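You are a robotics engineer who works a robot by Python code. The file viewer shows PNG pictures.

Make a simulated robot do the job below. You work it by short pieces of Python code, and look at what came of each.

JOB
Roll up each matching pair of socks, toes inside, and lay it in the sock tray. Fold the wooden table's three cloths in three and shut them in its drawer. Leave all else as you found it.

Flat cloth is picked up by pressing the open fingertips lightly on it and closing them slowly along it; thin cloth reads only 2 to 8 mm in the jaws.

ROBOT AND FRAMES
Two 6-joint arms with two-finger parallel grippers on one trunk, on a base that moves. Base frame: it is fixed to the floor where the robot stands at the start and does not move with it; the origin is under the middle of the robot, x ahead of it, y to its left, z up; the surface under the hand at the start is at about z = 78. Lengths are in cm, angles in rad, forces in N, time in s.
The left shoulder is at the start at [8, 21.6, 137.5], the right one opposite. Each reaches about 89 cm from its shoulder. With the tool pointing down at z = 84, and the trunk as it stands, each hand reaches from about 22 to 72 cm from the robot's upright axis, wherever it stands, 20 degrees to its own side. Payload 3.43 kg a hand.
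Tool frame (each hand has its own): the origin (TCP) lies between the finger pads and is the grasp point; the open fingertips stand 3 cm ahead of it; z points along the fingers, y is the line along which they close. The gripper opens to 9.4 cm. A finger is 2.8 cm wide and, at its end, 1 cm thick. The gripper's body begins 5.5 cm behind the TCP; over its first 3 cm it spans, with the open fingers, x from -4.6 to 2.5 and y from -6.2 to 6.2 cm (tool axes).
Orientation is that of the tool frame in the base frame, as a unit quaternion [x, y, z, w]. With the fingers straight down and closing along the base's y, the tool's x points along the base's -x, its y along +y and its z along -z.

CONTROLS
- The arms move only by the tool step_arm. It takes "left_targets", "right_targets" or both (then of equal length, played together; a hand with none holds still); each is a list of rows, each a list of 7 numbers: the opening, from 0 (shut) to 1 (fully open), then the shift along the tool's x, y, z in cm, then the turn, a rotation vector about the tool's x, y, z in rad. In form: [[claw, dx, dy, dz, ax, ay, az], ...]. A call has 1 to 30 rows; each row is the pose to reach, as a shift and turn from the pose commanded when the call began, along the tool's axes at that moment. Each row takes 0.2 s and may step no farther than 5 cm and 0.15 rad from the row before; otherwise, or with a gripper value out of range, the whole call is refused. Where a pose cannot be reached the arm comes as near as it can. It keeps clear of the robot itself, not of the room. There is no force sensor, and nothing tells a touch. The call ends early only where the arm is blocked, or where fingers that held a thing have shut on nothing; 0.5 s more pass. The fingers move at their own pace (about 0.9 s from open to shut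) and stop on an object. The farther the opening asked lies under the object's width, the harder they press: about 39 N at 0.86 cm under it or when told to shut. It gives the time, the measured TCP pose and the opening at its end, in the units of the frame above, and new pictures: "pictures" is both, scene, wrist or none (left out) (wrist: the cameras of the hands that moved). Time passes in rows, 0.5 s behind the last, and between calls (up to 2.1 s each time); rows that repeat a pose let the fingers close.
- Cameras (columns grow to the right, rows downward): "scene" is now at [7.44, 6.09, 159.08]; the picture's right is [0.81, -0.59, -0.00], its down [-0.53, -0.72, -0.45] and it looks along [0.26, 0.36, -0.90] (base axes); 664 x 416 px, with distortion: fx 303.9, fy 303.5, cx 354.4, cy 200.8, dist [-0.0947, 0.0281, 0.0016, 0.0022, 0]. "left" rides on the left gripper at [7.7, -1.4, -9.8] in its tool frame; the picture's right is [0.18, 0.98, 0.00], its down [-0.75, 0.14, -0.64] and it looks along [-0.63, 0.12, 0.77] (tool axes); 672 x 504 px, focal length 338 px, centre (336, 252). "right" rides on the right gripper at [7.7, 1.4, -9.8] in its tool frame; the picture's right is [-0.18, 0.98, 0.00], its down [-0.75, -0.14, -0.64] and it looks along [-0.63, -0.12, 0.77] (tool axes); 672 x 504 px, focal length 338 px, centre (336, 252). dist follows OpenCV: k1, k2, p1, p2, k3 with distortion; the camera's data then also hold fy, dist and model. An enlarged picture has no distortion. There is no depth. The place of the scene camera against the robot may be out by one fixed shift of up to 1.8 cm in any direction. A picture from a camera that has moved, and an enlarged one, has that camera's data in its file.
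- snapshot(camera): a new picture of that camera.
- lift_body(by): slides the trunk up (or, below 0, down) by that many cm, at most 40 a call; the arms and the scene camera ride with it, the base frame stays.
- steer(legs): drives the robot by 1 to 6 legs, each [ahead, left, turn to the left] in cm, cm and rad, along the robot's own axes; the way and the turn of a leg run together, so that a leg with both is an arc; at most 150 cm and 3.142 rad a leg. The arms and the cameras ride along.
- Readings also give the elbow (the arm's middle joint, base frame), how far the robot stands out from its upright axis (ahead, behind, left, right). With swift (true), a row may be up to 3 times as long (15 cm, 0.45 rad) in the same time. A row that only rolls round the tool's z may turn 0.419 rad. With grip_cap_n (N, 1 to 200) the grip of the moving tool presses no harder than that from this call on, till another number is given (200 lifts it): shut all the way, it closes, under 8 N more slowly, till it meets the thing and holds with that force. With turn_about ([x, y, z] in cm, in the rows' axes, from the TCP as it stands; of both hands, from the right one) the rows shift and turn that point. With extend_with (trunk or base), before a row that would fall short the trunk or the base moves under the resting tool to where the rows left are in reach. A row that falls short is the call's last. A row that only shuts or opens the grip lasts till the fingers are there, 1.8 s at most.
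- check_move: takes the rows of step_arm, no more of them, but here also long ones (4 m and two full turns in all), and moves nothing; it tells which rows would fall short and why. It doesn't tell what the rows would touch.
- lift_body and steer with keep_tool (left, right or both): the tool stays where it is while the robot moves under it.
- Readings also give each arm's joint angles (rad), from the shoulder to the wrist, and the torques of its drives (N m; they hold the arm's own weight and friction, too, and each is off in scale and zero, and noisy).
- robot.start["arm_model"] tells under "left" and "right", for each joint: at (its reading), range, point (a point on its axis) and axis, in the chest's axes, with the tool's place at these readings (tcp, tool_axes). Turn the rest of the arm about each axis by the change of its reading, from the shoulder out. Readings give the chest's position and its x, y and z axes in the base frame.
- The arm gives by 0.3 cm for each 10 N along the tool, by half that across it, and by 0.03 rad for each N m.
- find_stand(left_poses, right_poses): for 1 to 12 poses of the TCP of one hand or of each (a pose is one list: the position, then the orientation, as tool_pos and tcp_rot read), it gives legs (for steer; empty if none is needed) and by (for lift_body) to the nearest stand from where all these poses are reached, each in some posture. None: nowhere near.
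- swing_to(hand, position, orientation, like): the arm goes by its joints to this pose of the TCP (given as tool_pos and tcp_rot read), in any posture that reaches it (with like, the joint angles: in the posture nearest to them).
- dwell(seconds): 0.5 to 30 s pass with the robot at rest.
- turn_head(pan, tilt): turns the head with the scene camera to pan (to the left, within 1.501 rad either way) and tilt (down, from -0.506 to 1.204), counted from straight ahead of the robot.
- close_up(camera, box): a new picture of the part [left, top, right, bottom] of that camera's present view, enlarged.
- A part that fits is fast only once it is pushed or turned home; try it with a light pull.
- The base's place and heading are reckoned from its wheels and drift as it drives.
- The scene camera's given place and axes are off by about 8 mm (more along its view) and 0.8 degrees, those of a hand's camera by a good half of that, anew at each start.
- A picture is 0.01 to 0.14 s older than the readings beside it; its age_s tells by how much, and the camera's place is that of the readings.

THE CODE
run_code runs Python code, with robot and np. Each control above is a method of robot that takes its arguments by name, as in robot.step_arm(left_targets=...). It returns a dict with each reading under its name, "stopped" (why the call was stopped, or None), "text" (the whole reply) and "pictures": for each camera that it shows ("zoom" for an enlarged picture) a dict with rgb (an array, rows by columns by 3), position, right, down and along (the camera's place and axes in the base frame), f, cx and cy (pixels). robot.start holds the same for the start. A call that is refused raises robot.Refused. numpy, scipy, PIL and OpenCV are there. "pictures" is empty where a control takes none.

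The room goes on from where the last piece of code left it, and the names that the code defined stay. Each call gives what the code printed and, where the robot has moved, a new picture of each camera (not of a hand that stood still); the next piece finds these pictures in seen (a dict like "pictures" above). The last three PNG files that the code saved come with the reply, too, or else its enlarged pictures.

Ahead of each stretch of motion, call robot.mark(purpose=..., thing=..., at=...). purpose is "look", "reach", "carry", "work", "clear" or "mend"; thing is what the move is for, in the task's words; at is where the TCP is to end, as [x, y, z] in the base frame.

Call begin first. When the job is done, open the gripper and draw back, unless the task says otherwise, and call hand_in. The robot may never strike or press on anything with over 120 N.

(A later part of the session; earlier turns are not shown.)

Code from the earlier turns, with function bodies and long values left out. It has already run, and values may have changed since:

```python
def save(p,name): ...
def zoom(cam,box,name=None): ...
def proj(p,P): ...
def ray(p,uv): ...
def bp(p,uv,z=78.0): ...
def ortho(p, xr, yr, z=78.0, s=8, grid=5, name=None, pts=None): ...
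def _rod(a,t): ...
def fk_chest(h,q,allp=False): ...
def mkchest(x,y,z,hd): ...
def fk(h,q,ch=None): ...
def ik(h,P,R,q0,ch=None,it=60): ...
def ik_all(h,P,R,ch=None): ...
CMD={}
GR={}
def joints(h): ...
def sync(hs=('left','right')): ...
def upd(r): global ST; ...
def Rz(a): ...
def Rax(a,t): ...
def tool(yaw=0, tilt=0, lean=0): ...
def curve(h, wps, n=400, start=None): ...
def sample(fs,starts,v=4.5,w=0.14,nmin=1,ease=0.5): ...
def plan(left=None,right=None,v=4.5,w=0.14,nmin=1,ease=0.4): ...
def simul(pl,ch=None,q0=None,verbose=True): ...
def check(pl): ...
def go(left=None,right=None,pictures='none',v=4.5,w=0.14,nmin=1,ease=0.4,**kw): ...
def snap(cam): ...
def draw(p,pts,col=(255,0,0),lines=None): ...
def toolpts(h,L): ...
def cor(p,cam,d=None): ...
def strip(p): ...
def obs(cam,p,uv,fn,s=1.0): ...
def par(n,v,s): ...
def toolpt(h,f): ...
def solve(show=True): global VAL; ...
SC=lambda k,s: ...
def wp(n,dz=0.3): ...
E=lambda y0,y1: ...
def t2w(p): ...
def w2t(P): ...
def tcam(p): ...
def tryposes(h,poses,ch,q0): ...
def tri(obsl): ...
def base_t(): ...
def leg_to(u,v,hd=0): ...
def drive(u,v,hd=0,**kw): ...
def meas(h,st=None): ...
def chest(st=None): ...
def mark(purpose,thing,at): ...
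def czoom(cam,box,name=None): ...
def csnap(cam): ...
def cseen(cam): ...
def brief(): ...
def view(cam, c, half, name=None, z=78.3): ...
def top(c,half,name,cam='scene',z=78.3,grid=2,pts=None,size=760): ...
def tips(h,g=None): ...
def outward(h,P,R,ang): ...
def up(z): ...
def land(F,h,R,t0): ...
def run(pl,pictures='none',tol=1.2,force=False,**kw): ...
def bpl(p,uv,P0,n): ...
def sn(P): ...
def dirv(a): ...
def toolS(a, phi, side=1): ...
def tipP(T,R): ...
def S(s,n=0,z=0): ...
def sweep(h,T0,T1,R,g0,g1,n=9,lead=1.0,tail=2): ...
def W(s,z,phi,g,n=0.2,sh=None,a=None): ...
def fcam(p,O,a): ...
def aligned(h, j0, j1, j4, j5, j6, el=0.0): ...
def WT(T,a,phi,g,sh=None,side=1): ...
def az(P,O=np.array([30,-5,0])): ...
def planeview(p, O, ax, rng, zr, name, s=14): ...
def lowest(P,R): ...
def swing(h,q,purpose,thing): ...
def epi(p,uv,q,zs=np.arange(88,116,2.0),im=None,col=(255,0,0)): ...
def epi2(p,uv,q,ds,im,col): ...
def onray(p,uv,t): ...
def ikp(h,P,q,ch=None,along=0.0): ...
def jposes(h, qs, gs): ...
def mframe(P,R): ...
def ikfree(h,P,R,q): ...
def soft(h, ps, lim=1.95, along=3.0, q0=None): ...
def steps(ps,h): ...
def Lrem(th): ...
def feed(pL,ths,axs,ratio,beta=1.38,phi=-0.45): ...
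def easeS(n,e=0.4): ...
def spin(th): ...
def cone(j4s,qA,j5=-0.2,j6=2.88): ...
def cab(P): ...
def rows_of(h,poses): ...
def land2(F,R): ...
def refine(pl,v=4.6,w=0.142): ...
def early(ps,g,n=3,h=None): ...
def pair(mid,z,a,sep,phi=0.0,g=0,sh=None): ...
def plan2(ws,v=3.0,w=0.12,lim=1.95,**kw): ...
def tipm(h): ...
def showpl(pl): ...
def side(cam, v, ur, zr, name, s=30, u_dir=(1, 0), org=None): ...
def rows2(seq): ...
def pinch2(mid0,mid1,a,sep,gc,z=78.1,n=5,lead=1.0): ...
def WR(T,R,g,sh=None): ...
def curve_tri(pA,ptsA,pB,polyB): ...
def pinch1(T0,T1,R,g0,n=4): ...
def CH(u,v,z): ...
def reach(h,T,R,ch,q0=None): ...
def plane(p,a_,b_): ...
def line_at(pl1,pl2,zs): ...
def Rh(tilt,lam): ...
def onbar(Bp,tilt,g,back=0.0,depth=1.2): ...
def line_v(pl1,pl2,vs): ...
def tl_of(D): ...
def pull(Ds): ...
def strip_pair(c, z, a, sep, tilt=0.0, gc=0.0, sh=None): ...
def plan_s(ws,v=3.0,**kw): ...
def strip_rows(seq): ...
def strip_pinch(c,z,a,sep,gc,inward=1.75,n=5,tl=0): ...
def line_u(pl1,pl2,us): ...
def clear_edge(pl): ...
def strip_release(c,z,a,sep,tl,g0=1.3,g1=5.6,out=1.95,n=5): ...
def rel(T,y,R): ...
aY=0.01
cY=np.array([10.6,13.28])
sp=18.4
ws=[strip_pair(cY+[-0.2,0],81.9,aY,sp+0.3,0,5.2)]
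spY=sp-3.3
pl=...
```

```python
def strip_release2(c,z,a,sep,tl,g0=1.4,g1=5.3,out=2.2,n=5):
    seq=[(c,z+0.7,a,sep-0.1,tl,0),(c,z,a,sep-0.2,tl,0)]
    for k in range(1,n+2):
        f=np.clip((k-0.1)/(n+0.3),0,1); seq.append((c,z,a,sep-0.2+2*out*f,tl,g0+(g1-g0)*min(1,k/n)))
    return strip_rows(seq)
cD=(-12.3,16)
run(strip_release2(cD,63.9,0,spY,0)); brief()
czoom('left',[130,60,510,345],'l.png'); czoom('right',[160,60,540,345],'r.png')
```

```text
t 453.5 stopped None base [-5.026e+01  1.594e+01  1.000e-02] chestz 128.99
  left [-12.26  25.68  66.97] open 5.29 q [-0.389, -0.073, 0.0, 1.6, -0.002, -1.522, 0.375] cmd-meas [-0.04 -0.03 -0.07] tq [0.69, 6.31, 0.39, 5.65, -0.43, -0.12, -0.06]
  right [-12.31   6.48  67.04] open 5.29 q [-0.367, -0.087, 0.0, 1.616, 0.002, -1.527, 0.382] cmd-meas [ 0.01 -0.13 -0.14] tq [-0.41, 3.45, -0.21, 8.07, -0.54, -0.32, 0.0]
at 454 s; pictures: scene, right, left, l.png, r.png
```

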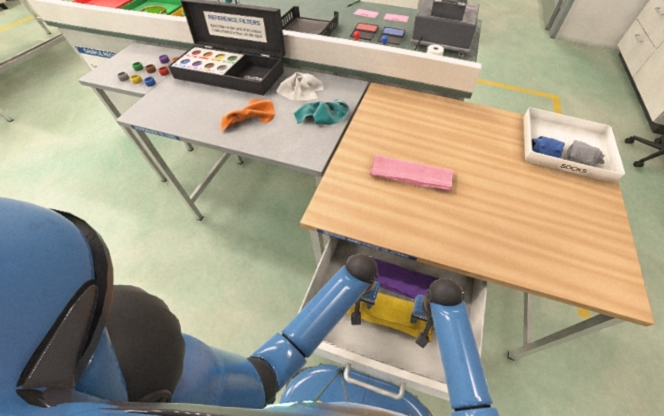

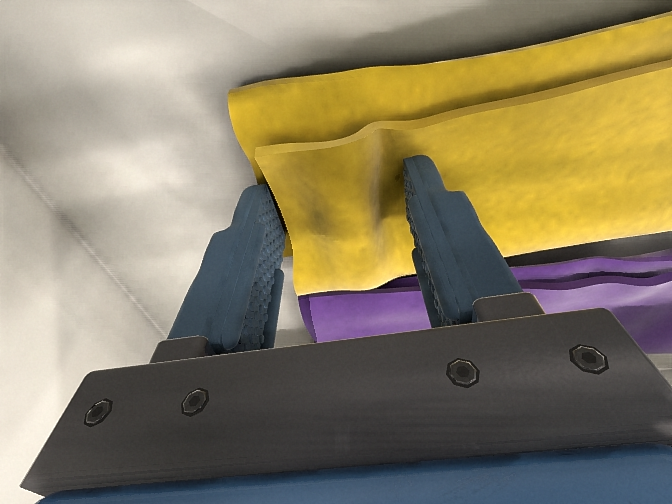

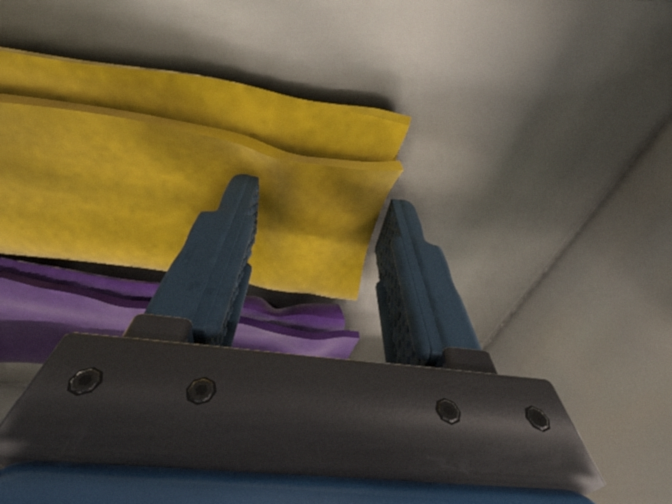

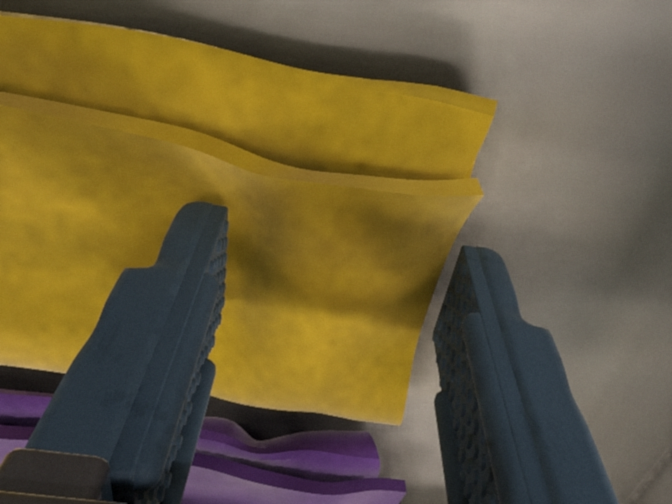

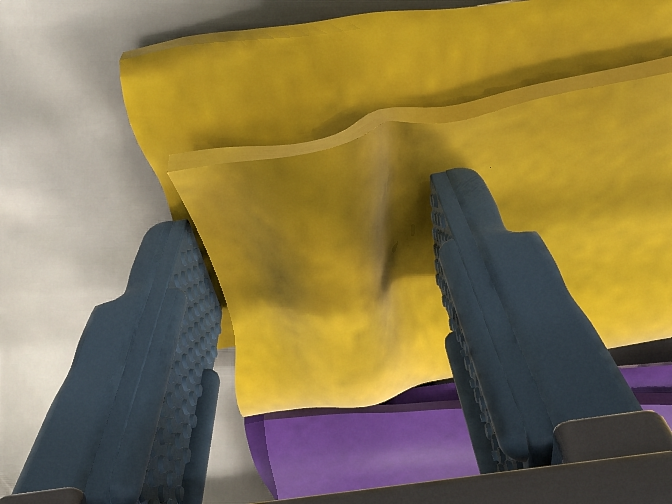

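```python
aK=0.06; cK=np.array([27.8,21.2]); sp=18.8
for tl in (0.4,0.45,0.5,0.55):
    out=[]
    for h,w in zip(('left','right'),strip_pair(cK-[1.4*(1-np.cos(tl)),0],79.0+1.4*np.sin(tl),aK,sp,tl)):
        q,e=ik(h,w[0],w[1],np.array([-0.2,0.8,0,0.8,0,-1.3,0.])); out.append((q.round(2),round(e,2)))
    print(tl,out)
for u in (16,17,18):
    out=[]
    for h,w in zip(('left','right'),strip_pair((u,18),78.8,0,15.3,0)):
        q,e=ik(h,w[0],w[1],np.array([-0.2,0.8,0,0.8,0,-1.3,0.])); out.append((q.round(2),round(e,2)))
    print(u,out)
```

```text
0.4 [(array([-0.14,  0.87,  0.  ,  0.59, -0.08, -1.07,  0.21]), np.float64(0.0)), (array([-0.25,  1.11,  0.  ,  0.3 , -0.11, -0.82,  0.26]), np.float64(1.39))]
0.45 [(array([-0.14,  0.8 ,  0.  ,  0.7 , -0.09, -1.07,  0.22]), np.float64(0.0)), (array([-0.26,  1.06,  0.  ,  0.3 , -0.13, -0.81,  0.28]), np.float64(0.86))]
0.5 [(array([-0.14,  0.75,  0.  ,  0.79, -0.11, -1.05,  0.22]), np.float64(0.0)), (array([-0.26,  0.91,  0.  ,  0.49, -0.13, -0.91,  0.27]), np.float64(0.01))]
0.55 [(array([-0.15,  0.7 ,  0.  ,  0.86, -0.12, -1.02,  0.23]), np.float64(0.0)), (array([-0.27,  0.83,  0.  ,  0.61, -0.14, -0.91,  0.27]), np.float64(0.0))]
16 [(array([-0.21,  0.78,  0.  ,  0.79,  0.  , -1.57,  0.2 ]), np.float64(0.0)), (array([-0.25,  0.8 ,  0.  ,  0.76, -0.  , -1.56,  0.27]), np.float64(0.0))]
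17 [(array([-0.21,  0.83,  0.  ,  0.69,  0.  , -1.53,  0.2 ]), np.float64(0.0)), (array([-0.25,  0.86,  0.  ,  0.65, -0.  , -1.5 ,  0.26]), np.float64(0.0))]
18 [(array([-0.21,  0.9 ,  0.  ,  0.56,  0.  , -1.46,  0.2 ]), np.float64(0.0)), (array([-0.24,  0.93,  0.  ,  0.5 , -0.  , -1.43,  0.26]), np.float64(0.01))]
at 454 s; pictures: none, as the robot has not moved
```

```python
s1=spY-0.2+4.4; tK=0.53; cK0=cK-[0.15,0]
pl=plan2([strip_pair(cD,68.5,0,s1+0.2,0,5.3),strip_pair((-8.5,16.7),79.5,0,s1,0.1,5.2),strip_pair((3,18.3),84.3,0.02,19,0.25,5.2),strip_pair((22.5,20.6),83.6,aK,sp,0.48,5.2),strip_pair(cK0,80.9,aK,sp,tK,5.2)],v=4.2)
for z in (80.0,79.5):
    w=strip_pair(cK0,z,aK,sp,tK,5.2); pl['left'].append(w[0]); pl['right'].append(w[1])
simul(pl); print(clear_edge(pl)); assert 'every row' in check(pl)['text']
mark('reach','pink cloth, both ends',pl['left'][-1][0])
run(pl); brief()
czoom('left',[130,60,510,345],'l.png'); czoom('right',[160,60,540,345],'r.png'); top((-10,16),19,'t1.png',z=64.3,grid=2)
```

```text
left rows 20 ik err 0.01 max dq 0.14 end [-0.15  0.73  0.    0.82 -0.11 -1.02  0.23]
right rows 20 ik err 0.00 max dq 0.21 end [-0.26  0.87  0.    0.54 -0.14 -0.9   0.27]
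(np.float64(0.8), np.float64(4.9))
every row is in reach
t 458.4 stopped None base [-5.026e+01  1.594e+01  1.000e-02] chestz 128.99
  left [25.6  30.49 82.33] open 4.9 q [-0.147, 0.719, 0.0, 0.834, -0.117, -1.03, 0.23] cmd-meas [-0.03  0.   -0.24] tq [0.3, 19.17, 0.38, 6.69, -0.08, 0.37, -0.09]
  right [26.71 11.72 82.31] open 5.26 q [-0.265, 0.86, 0.0, 0.567, -0.145, -0.911, 0.281] cmd-meas [-0.01  0.01 -0.22] tq [-0.16, 13.39, -0.23, 7.85, -0.03, -0.05, 0.01]
at 459 s; pictures: scene, right, left, l.png, r.png, t1.png
```

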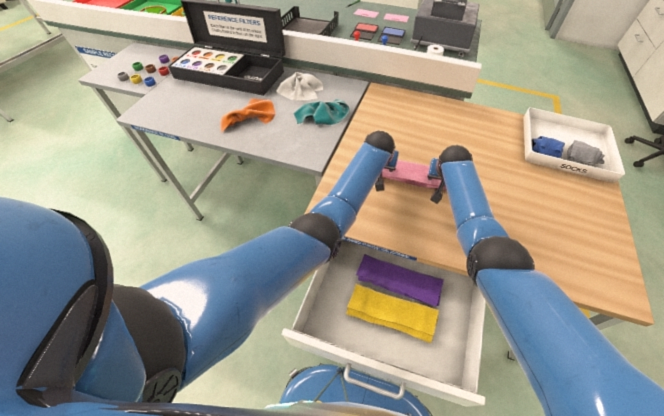

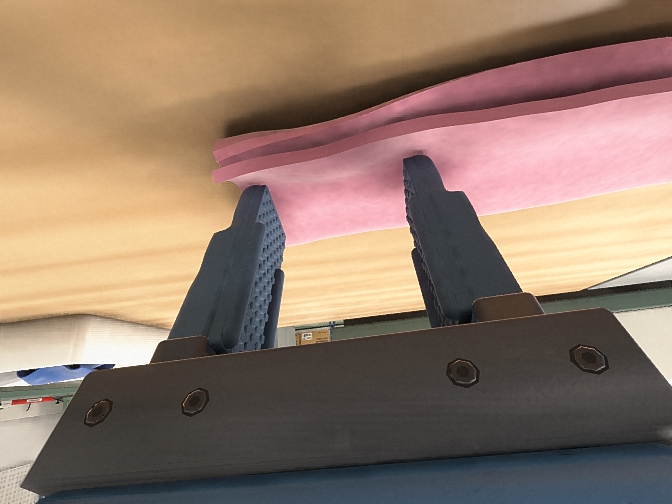

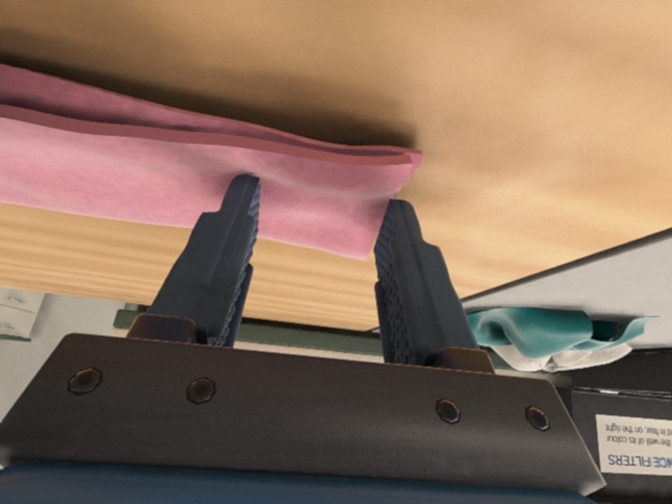

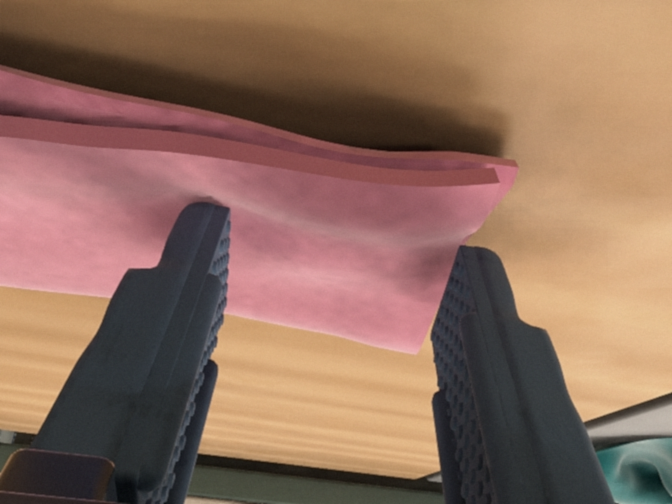

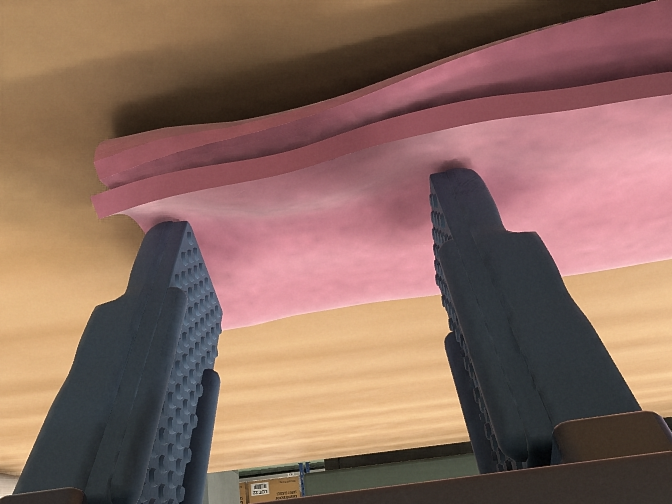

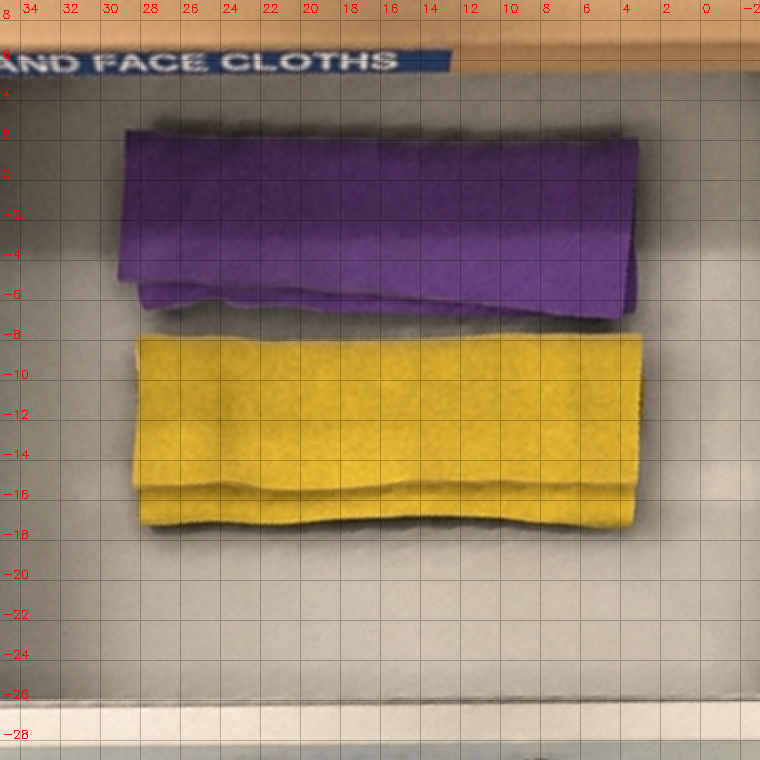

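```python
cK1=np.array([17.0,20.6]); aK1=0.03
fs=[0.06,0.18,0.33,0.49,0.65,0.8,0.92,1.0]
seq=[]
for f in fs:
    tl=tK*(1-f)**1.15; seq.append((cK0+(cK1-cK0)*f,78.83+0.7*np.sin(tl)/0.506,aK+(aK1-aK)*f,sp,tl,5.2))
pl=strip_rows(seq); showpl(pl)
mark('carry','pink cloth: draw it nearer',pl['left'][-1][0])
run(pl); brief()
czoom('left',[130,60,510,345],'l.png'); czoom('right',[160,60,540,345],'r.png'); top((17,20.5),15,'t1.png',z=79.3,grid=1)
```

```text
left rows 8 ik err 0.01 max dq 0.09 end [-0.14  0.78  0.    0.79  0.   -1.58  0.16]
right rows 8 ik err 0.00 max dq 0.10 end [-0.26  0.89  0.    0.58 -0.   -1.47  0.24]
0  l T[26.5 30.5 79.5] ax[0.47 0.03] g5.2 | r T[27.6 11.8 79.5] ax[0.47 0.03] g5.2 | sep 18.8
1  l T[25.2 30.5 79.4] ax[0.41 0.02] g5.2 | r T[26.2 11.7 79.4] ax[0.41 0.02] g5.2 | sep 18.8
2  l T[23.7 30.4 79.3] ax[0.33 0.02] g5.2 | r T[24.6 11.6 79.3] ax[0.33 0.02] g5.2 | sep 18.8
3  l T[22.  30.3 79.2] ax[0.24 0.01] g5.2 | r T[22.9 11.5 79.2] ax[0.24 0.01] g5.2 | sep 18.8
4  l T[20.3 30.2 79. ] ax[0.16 0.01] g5.2 | r T[21.1 11.4 79. ] ax[0.16 0.01] g5.2 | sep 18.8
5  l T[18.8 30.1 78.9] ax[0.08 0.  ] g5.2 | r T[19.5 11.3 78.9] ax[0.08 0.  ] g5.2 | sep 18.8
6  l T[17.5 30.  78.9] ax[0.03 0.  ] g5.2 | r T[18.2 11.3 78.9] ax[0.03 0.  ] g5.2 | sep 18.8
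7  l T[16.7 30.  78.8] ax[0. 0.] g5.2 | r T[17.3 11.2 78.8] ax[0. 0.] g5.2 | sep 18.8
every row is in reach
every row is in reach
t 460.5 stopped None base [-5.026e+01  1.594e+01  1.000e-02] chestz 129.0
  left [16.71 30.05 82.11] open 5.18 q [-0.14, 0.771, 0.0, 0.822, 0.002, -1.587, 0.157] cmd-meas [ 0.01 -0.05 -0.28] tq [-0.09, 19.05, 0.41, 4.93, 0.03, -0.26, -0.06]
  right [17.31 11.26 82.13] open 5.26 q [-0.264, 0.888, 0.0, 0.597, -0.003, -1.484, 0.248] cmd-meas [-0.03 -0.05 -0.3 ] tq [0.15, 13.07, -0.07, 6.77, 0.26, -0.51, 0.0]
at 461 s; pictures: scene, right, left, l.png, r.png, t1.png
```

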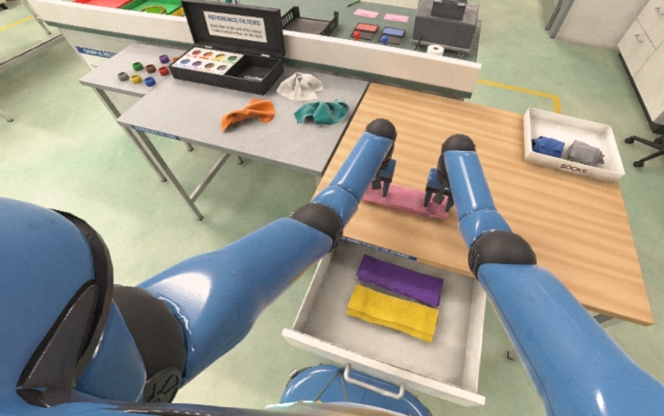

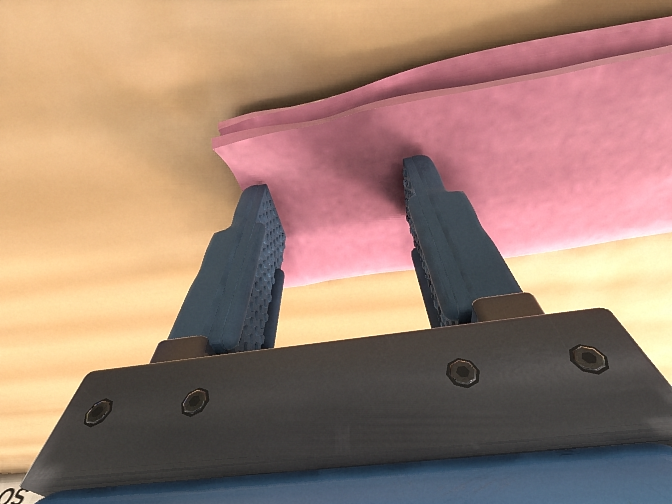

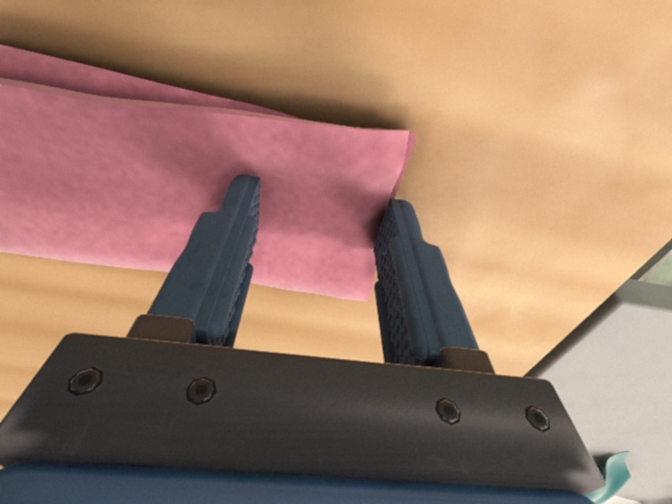

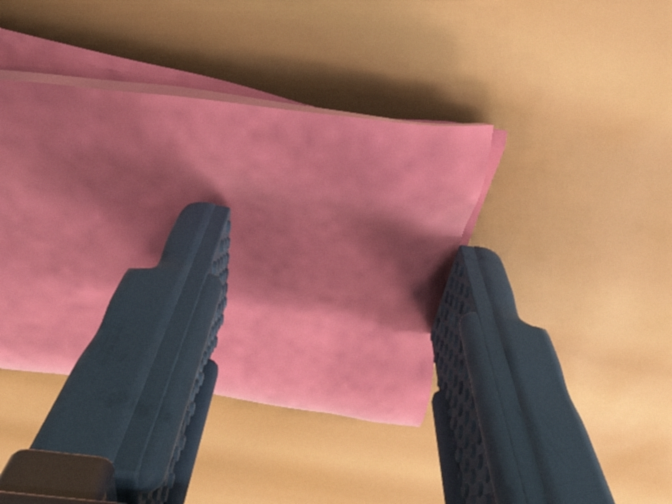

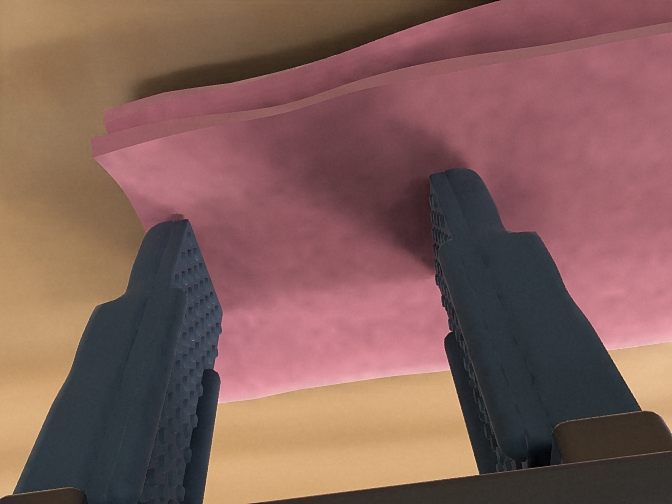

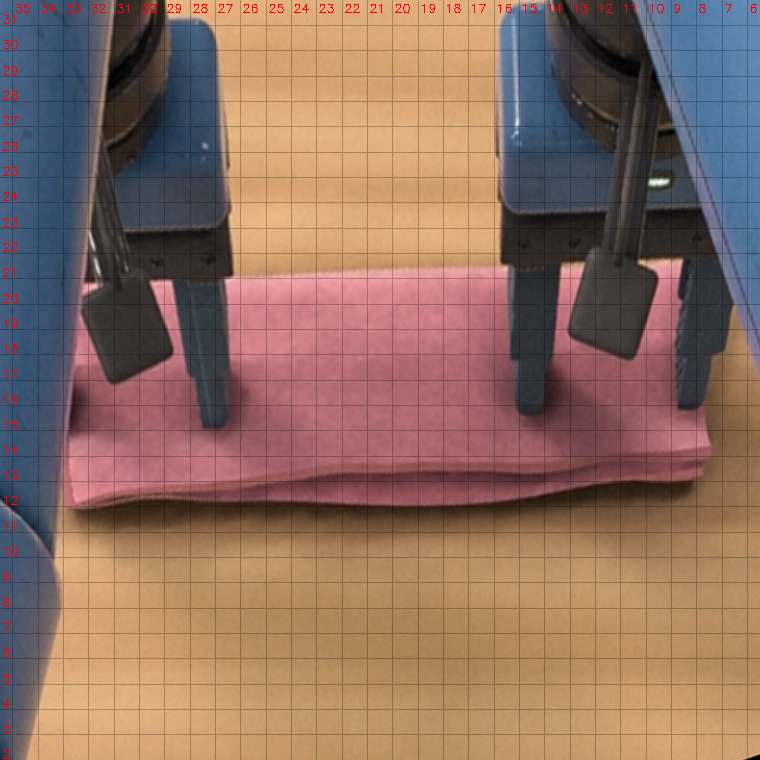

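```python
import inspect
print(brief())
print(cK1,aK1)
top((17,20.6),17,'t1.png',z=78.6)
```

```text
t 460.5 stopped None base [-5.026e+01  1.594e+01  1.000e-02] chestz 129.0
  left [16.71 30.05 82.11] open 5.18 q [-0.14, 0.771, 0.0, 0.822, 0.002, -1.587, 0.157] cmd-meas [ 0.01 -0.05 -0.28] tq [-0.09, 19.05, 0.41, 4.93, 0.03, -0.26, -0.06]
  right [17.31 11.26 82.13] open 5.26 q [-0.264, 0.888, 0.0, 0.597, -0.003, -1.484, 0.248] cmd-meas [-0.03 -0.05 -0.3 ] tq [0.15, 13.07, -0.07, 6.77, 0.26, -0.51, 0.0]
None
[17.  20.6] 0.03
at 461 s; pictures: t1.png
```

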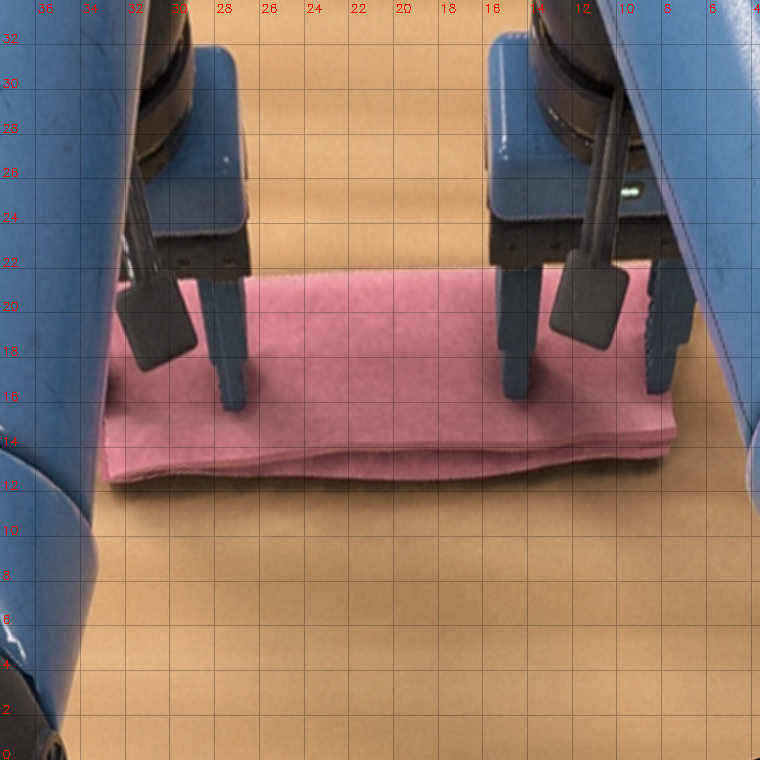

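```python
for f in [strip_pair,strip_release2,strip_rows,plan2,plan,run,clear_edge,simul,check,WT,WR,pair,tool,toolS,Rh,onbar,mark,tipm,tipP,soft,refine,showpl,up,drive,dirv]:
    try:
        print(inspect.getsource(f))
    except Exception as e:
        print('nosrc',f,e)
print(CMD,GR)
view('left',(16.7,30),8,'l1.png',z=78.6)
view('right',(17.3,11.2),8,'r1.png',z=78.6)
```

```text
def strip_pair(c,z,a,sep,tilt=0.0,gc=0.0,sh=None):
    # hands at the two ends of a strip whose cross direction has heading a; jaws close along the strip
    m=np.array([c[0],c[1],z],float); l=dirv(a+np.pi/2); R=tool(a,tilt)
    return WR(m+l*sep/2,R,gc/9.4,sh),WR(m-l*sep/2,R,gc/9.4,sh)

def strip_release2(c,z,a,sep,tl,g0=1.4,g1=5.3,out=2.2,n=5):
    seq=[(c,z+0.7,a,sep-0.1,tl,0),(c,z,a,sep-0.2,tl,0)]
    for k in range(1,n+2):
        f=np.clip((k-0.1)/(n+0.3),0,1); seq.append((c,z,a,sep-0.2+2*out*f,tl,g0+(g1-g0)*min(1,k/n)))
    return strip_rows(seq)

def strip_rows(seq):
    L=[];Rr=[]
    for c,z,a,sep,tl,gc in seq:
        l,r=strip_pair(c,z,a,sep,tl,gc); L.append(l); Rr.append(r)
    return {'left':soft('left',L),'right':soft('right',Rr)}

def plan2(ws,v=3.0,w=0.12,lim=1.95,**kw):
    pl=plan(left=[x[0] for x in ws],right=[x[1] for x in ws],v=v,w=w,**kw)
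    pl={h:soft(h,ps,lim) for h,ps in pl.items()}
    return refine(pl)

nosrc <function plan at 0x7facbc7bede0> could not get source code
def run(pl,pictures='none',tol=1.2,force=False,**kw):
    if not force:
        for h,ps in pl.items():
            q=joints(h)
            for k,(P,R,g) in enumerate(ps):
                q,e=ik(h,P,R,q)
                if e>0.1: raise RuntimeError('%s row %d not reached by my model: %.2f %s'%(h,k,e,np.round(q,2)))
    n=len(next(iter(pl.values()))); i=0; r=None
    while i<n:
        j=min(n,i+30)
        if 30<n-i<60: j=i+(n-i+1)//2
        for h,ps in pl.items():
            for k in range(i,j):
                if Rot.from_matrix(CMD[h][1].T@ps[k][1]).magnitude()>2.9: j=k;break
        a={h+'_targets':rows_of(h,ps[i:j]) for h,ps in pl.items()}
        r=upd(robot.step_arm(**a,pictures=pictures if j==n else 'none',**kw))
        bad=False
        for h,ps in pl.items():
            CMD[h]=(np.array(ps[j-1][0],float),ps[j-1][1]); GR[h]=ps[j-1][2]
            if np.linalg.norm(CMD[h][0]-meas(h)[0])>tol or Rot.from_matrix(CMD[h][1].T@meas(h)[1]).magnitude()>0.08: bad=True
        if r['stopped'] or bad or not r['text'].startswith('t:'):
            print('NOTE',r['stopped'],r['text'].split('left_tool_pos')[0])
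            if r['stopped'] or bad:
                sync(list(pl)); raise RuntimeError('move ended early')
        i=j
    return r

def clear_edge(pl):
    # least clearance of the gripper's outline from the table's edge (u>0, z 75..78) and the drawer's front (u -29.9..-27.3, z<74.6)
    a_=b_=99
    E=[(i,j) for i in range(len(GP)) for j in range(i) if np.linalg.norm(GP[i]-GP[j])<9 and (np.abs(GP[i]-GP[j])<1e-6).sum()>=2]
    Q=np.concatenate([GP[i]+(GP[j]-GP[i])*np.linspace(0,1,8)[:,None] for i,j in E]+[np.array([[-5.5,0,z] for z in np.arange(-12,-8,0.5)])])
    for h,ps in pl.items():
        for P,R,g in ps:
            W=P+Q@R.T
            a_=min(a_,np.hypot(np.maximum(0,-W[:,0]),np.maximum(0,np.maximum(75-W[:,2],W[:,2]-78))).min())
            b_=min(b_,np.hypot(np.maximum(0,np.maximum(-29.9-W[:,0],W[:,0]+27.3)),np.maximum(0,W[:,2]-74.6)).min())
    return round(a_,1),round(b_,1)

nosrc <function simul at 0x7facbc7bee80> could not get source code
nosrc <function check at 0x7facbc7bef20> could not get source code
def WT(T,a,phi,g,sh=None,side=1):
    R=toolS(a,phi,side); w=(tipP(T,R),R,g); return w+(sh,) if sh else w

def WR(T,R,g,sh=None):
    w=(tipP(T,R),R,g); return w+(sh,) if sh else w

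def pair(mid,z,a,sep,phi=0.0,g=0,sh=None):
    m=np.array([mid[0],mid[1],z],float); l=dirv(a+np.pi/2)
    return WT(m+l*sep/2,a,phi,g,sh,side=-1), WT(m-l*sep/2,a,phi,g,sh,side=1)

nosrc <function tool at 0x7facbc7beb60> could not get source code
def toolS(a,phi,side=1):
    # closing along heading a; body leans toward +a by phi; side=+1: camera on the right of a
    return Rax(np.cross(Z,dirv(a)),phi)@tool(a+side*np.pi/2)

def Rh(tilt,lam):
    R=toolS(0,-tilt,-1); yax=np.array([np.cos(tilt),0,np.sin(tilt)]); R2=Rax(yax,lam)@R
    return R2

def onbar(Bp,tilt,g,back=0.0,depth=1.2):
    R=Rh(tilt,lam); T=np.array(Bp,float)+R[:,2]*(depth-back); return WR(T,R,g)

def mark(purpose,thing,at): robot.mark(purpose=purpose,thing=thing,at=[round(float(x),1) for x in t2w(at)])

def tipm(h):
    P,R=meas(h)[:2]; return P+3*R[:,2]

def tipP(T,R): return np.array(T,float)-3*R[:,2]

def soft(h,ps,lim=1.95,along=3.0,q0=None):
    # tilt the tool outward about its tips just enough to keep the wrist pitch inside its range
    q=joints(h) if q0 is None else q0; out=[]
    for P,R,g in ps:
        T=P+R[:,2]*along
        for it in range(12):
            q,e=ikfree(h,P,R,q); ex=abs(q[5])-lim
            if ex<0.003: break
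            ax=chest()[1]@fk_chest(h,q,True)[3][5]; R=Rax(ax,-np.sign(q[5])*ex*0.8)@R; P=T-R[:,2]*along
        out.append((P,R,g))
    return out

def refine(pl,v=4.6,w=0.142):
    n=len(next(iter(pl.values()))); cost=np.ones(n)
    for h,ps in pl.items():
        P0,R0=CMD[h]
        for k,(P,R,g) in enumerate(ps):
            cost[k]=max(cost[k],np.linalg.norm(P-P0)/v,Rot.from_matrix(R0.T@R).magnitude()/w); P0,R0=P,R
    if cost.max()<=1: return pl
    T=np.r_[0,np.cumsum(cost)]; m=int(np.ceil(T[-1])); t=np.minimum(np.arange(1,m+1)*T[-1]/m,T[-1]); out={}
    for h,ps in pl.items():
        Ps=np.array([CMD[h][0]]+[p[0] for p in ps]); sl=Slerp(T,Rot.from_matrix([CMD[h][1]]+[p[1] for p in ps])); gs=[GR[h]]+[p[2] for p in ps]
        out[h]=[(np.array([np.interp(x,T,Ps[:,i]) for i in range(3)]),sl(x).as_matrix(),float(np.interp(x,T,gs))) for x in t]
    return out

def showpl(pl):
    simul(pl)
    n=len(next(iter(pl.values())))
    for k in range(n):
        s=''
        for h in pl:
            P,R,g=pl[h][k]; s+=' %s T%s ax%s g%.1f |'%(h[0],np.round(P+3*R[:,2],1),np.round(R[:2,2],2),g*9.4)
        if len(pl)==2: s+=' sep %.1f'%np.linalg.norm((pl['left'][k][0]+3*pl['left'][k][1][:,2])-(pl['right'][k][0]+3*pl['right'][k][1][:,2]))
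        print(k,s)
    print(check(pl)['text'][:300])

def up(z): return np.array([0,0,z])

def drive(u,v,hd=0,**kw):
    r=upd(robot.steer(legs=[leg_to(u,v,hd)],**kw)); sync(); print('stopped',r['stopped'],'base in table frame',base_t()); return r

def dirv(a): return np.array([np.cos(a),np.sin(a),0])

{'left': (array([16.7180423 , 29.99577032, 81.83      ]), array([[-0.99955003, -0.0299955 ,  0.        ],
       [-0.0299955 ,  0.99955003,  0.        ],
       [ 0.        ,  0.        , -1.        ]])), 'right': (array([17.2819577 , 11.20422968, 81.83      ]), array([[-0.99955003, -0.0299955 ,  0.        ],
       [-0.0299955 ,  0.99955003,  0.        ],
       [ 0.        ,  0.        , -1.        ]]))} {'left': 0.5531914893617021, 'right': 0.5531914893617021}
at 461 s; pictures: l1.png, r1.png
```

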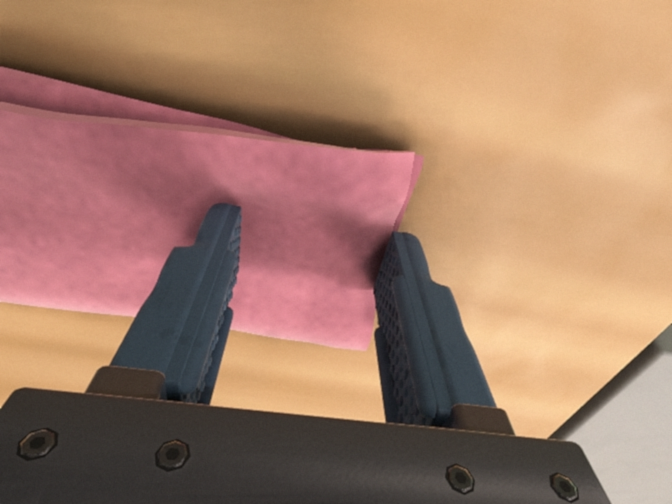

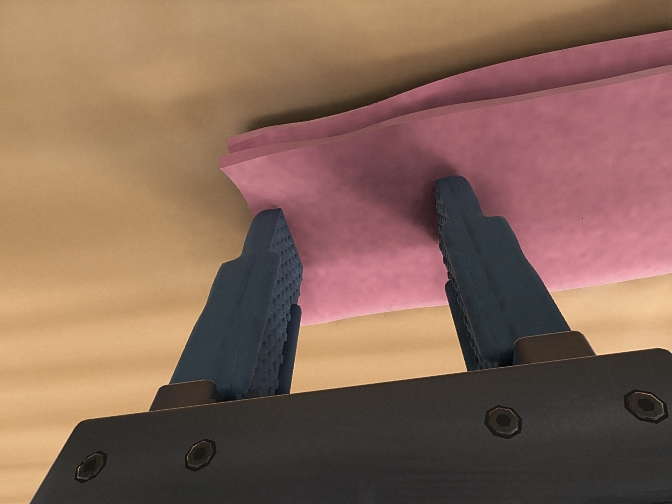

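```python
l_=dirv(aK1+np.pi/2)
c2=np.array(cK1)-l_[:2]*0.45; sep2=18.8-0.9
wl,wr=strip_pair(c2,78.83,aK1,sep2,0,5.2)
print(wl[0],wr[0],CMD['right'][0])
P0,R0=CMD['left']
rows=[(P0+up(0.9),R0,5.2/9.4),(P0+up(1.2)-l_*0.45,R0,5.2/9.4),(wl[0]+up(0.8),R0,5.2/9.4),(wl[0],R0,5.2/9.4)]
mark('reach','pink cloth, its left end',wl[0])
run({'left':rows})
brief()
view('left',(16.7,30),8,'l1.png',z=78.6)
```

```text
[16.74503825 29.09617529 81.83      ] [17.2819577  11.20422968 81.83      ] [17.2819577  11.20422968 81.83      ]
t 461.8 stopped None base [-5.027e+01  1.594e+01  1.000e-02] chestz 129.0
  left [16.75 29.14 82.16] open 5.18 q [-0.155, 0.778, 0.0, 0.808, 0.0, -1.58, 0.173] cmd-meas [-0.   -0.04 -0.33] tq [-0.03, 19.66, 0.31, 5.35, 0.07, 0.16, -0.05]
  right [17.29 11.26 82.15] open 5.26 q [-0.262, 0.89, 0.0, 0.593, -0.003, -1.485, 0.248] cmd-meas [-0.01 -0.06 -0.32] tq [-0.31, 12.93, 0.06, 7.13, 0.12, -0.43, -0.02]
at 462 s; pictures: scene, left, l1.png
```

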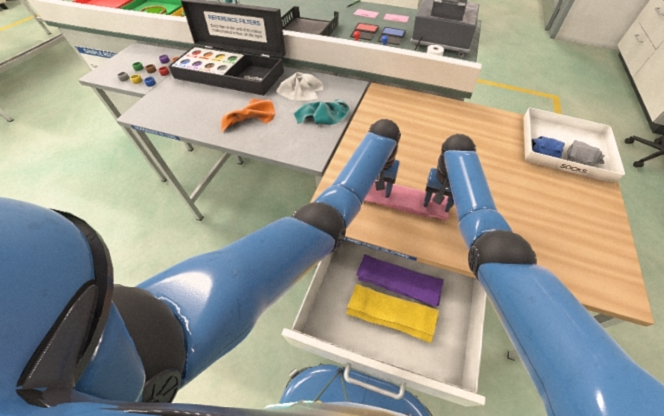

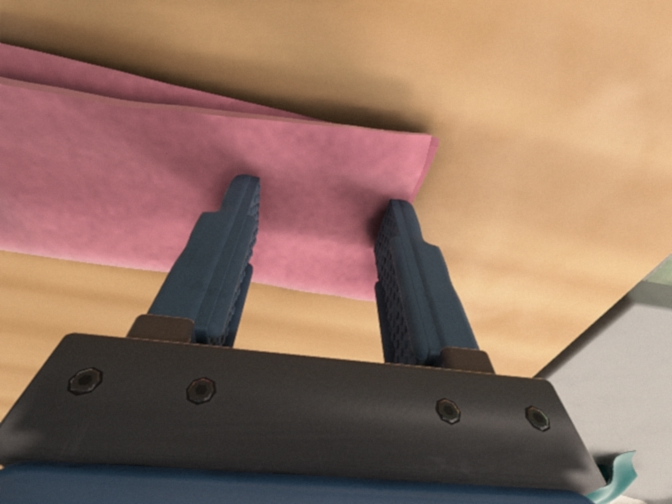

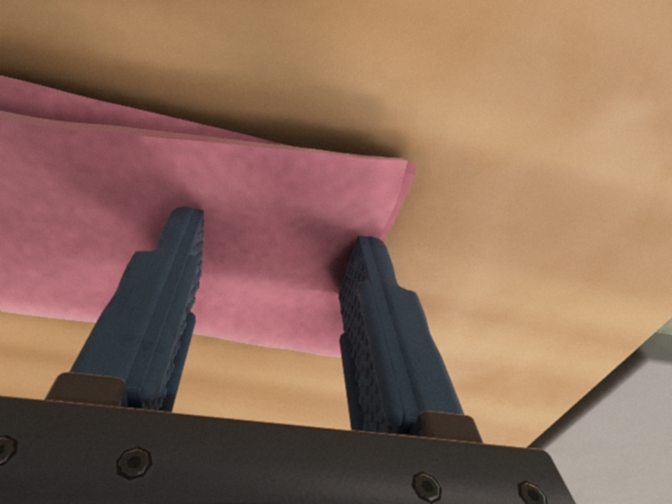

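```python
mark('reach','pink cloth, both ends',[c2[0],c2[1]+7.5,82.3])
pl=strip_pinch(c2,78.83,aK1,sep2,5.2,inward=1.5)
run(pl,grip_cap_n=22)
brief()
view('left',tipm('left')[:2],8,'l1.png',z=79)
view('right',tipm('right')[:2],8,'r1.png',z=79)
top((17,20.2),15,'t1.png',z=78.6)
```

```text
t 463.7 stopped None base [-5.026e+01  1.594e+01  1.000e-02] chestz 128.99
  left [16.82 27.52 82.49] open 1.73 q [-0.182, 0.792, 0.0, 0.794, -0.003, -1.581, 0.197] cmd-meas [-0.03  0.08 -0.16] tq [2.33, 20.18, 0.37, 5.6, -0.61, -0.23, -0.06]
  right [17.19 12.76 82.47] open 1.73 q [-0.286, 0.908, 0.0, 0.572, -0.003, -1.48, 0.274] cmd-meas [ 0.04 -0.06 -0.14] tq [1.83, 14.37, -0.15, 7.66, -0.65, -0.32, 0.0]
at 464 s; pictures: scene, right, left, l1.png, r1.png, t1.png
```

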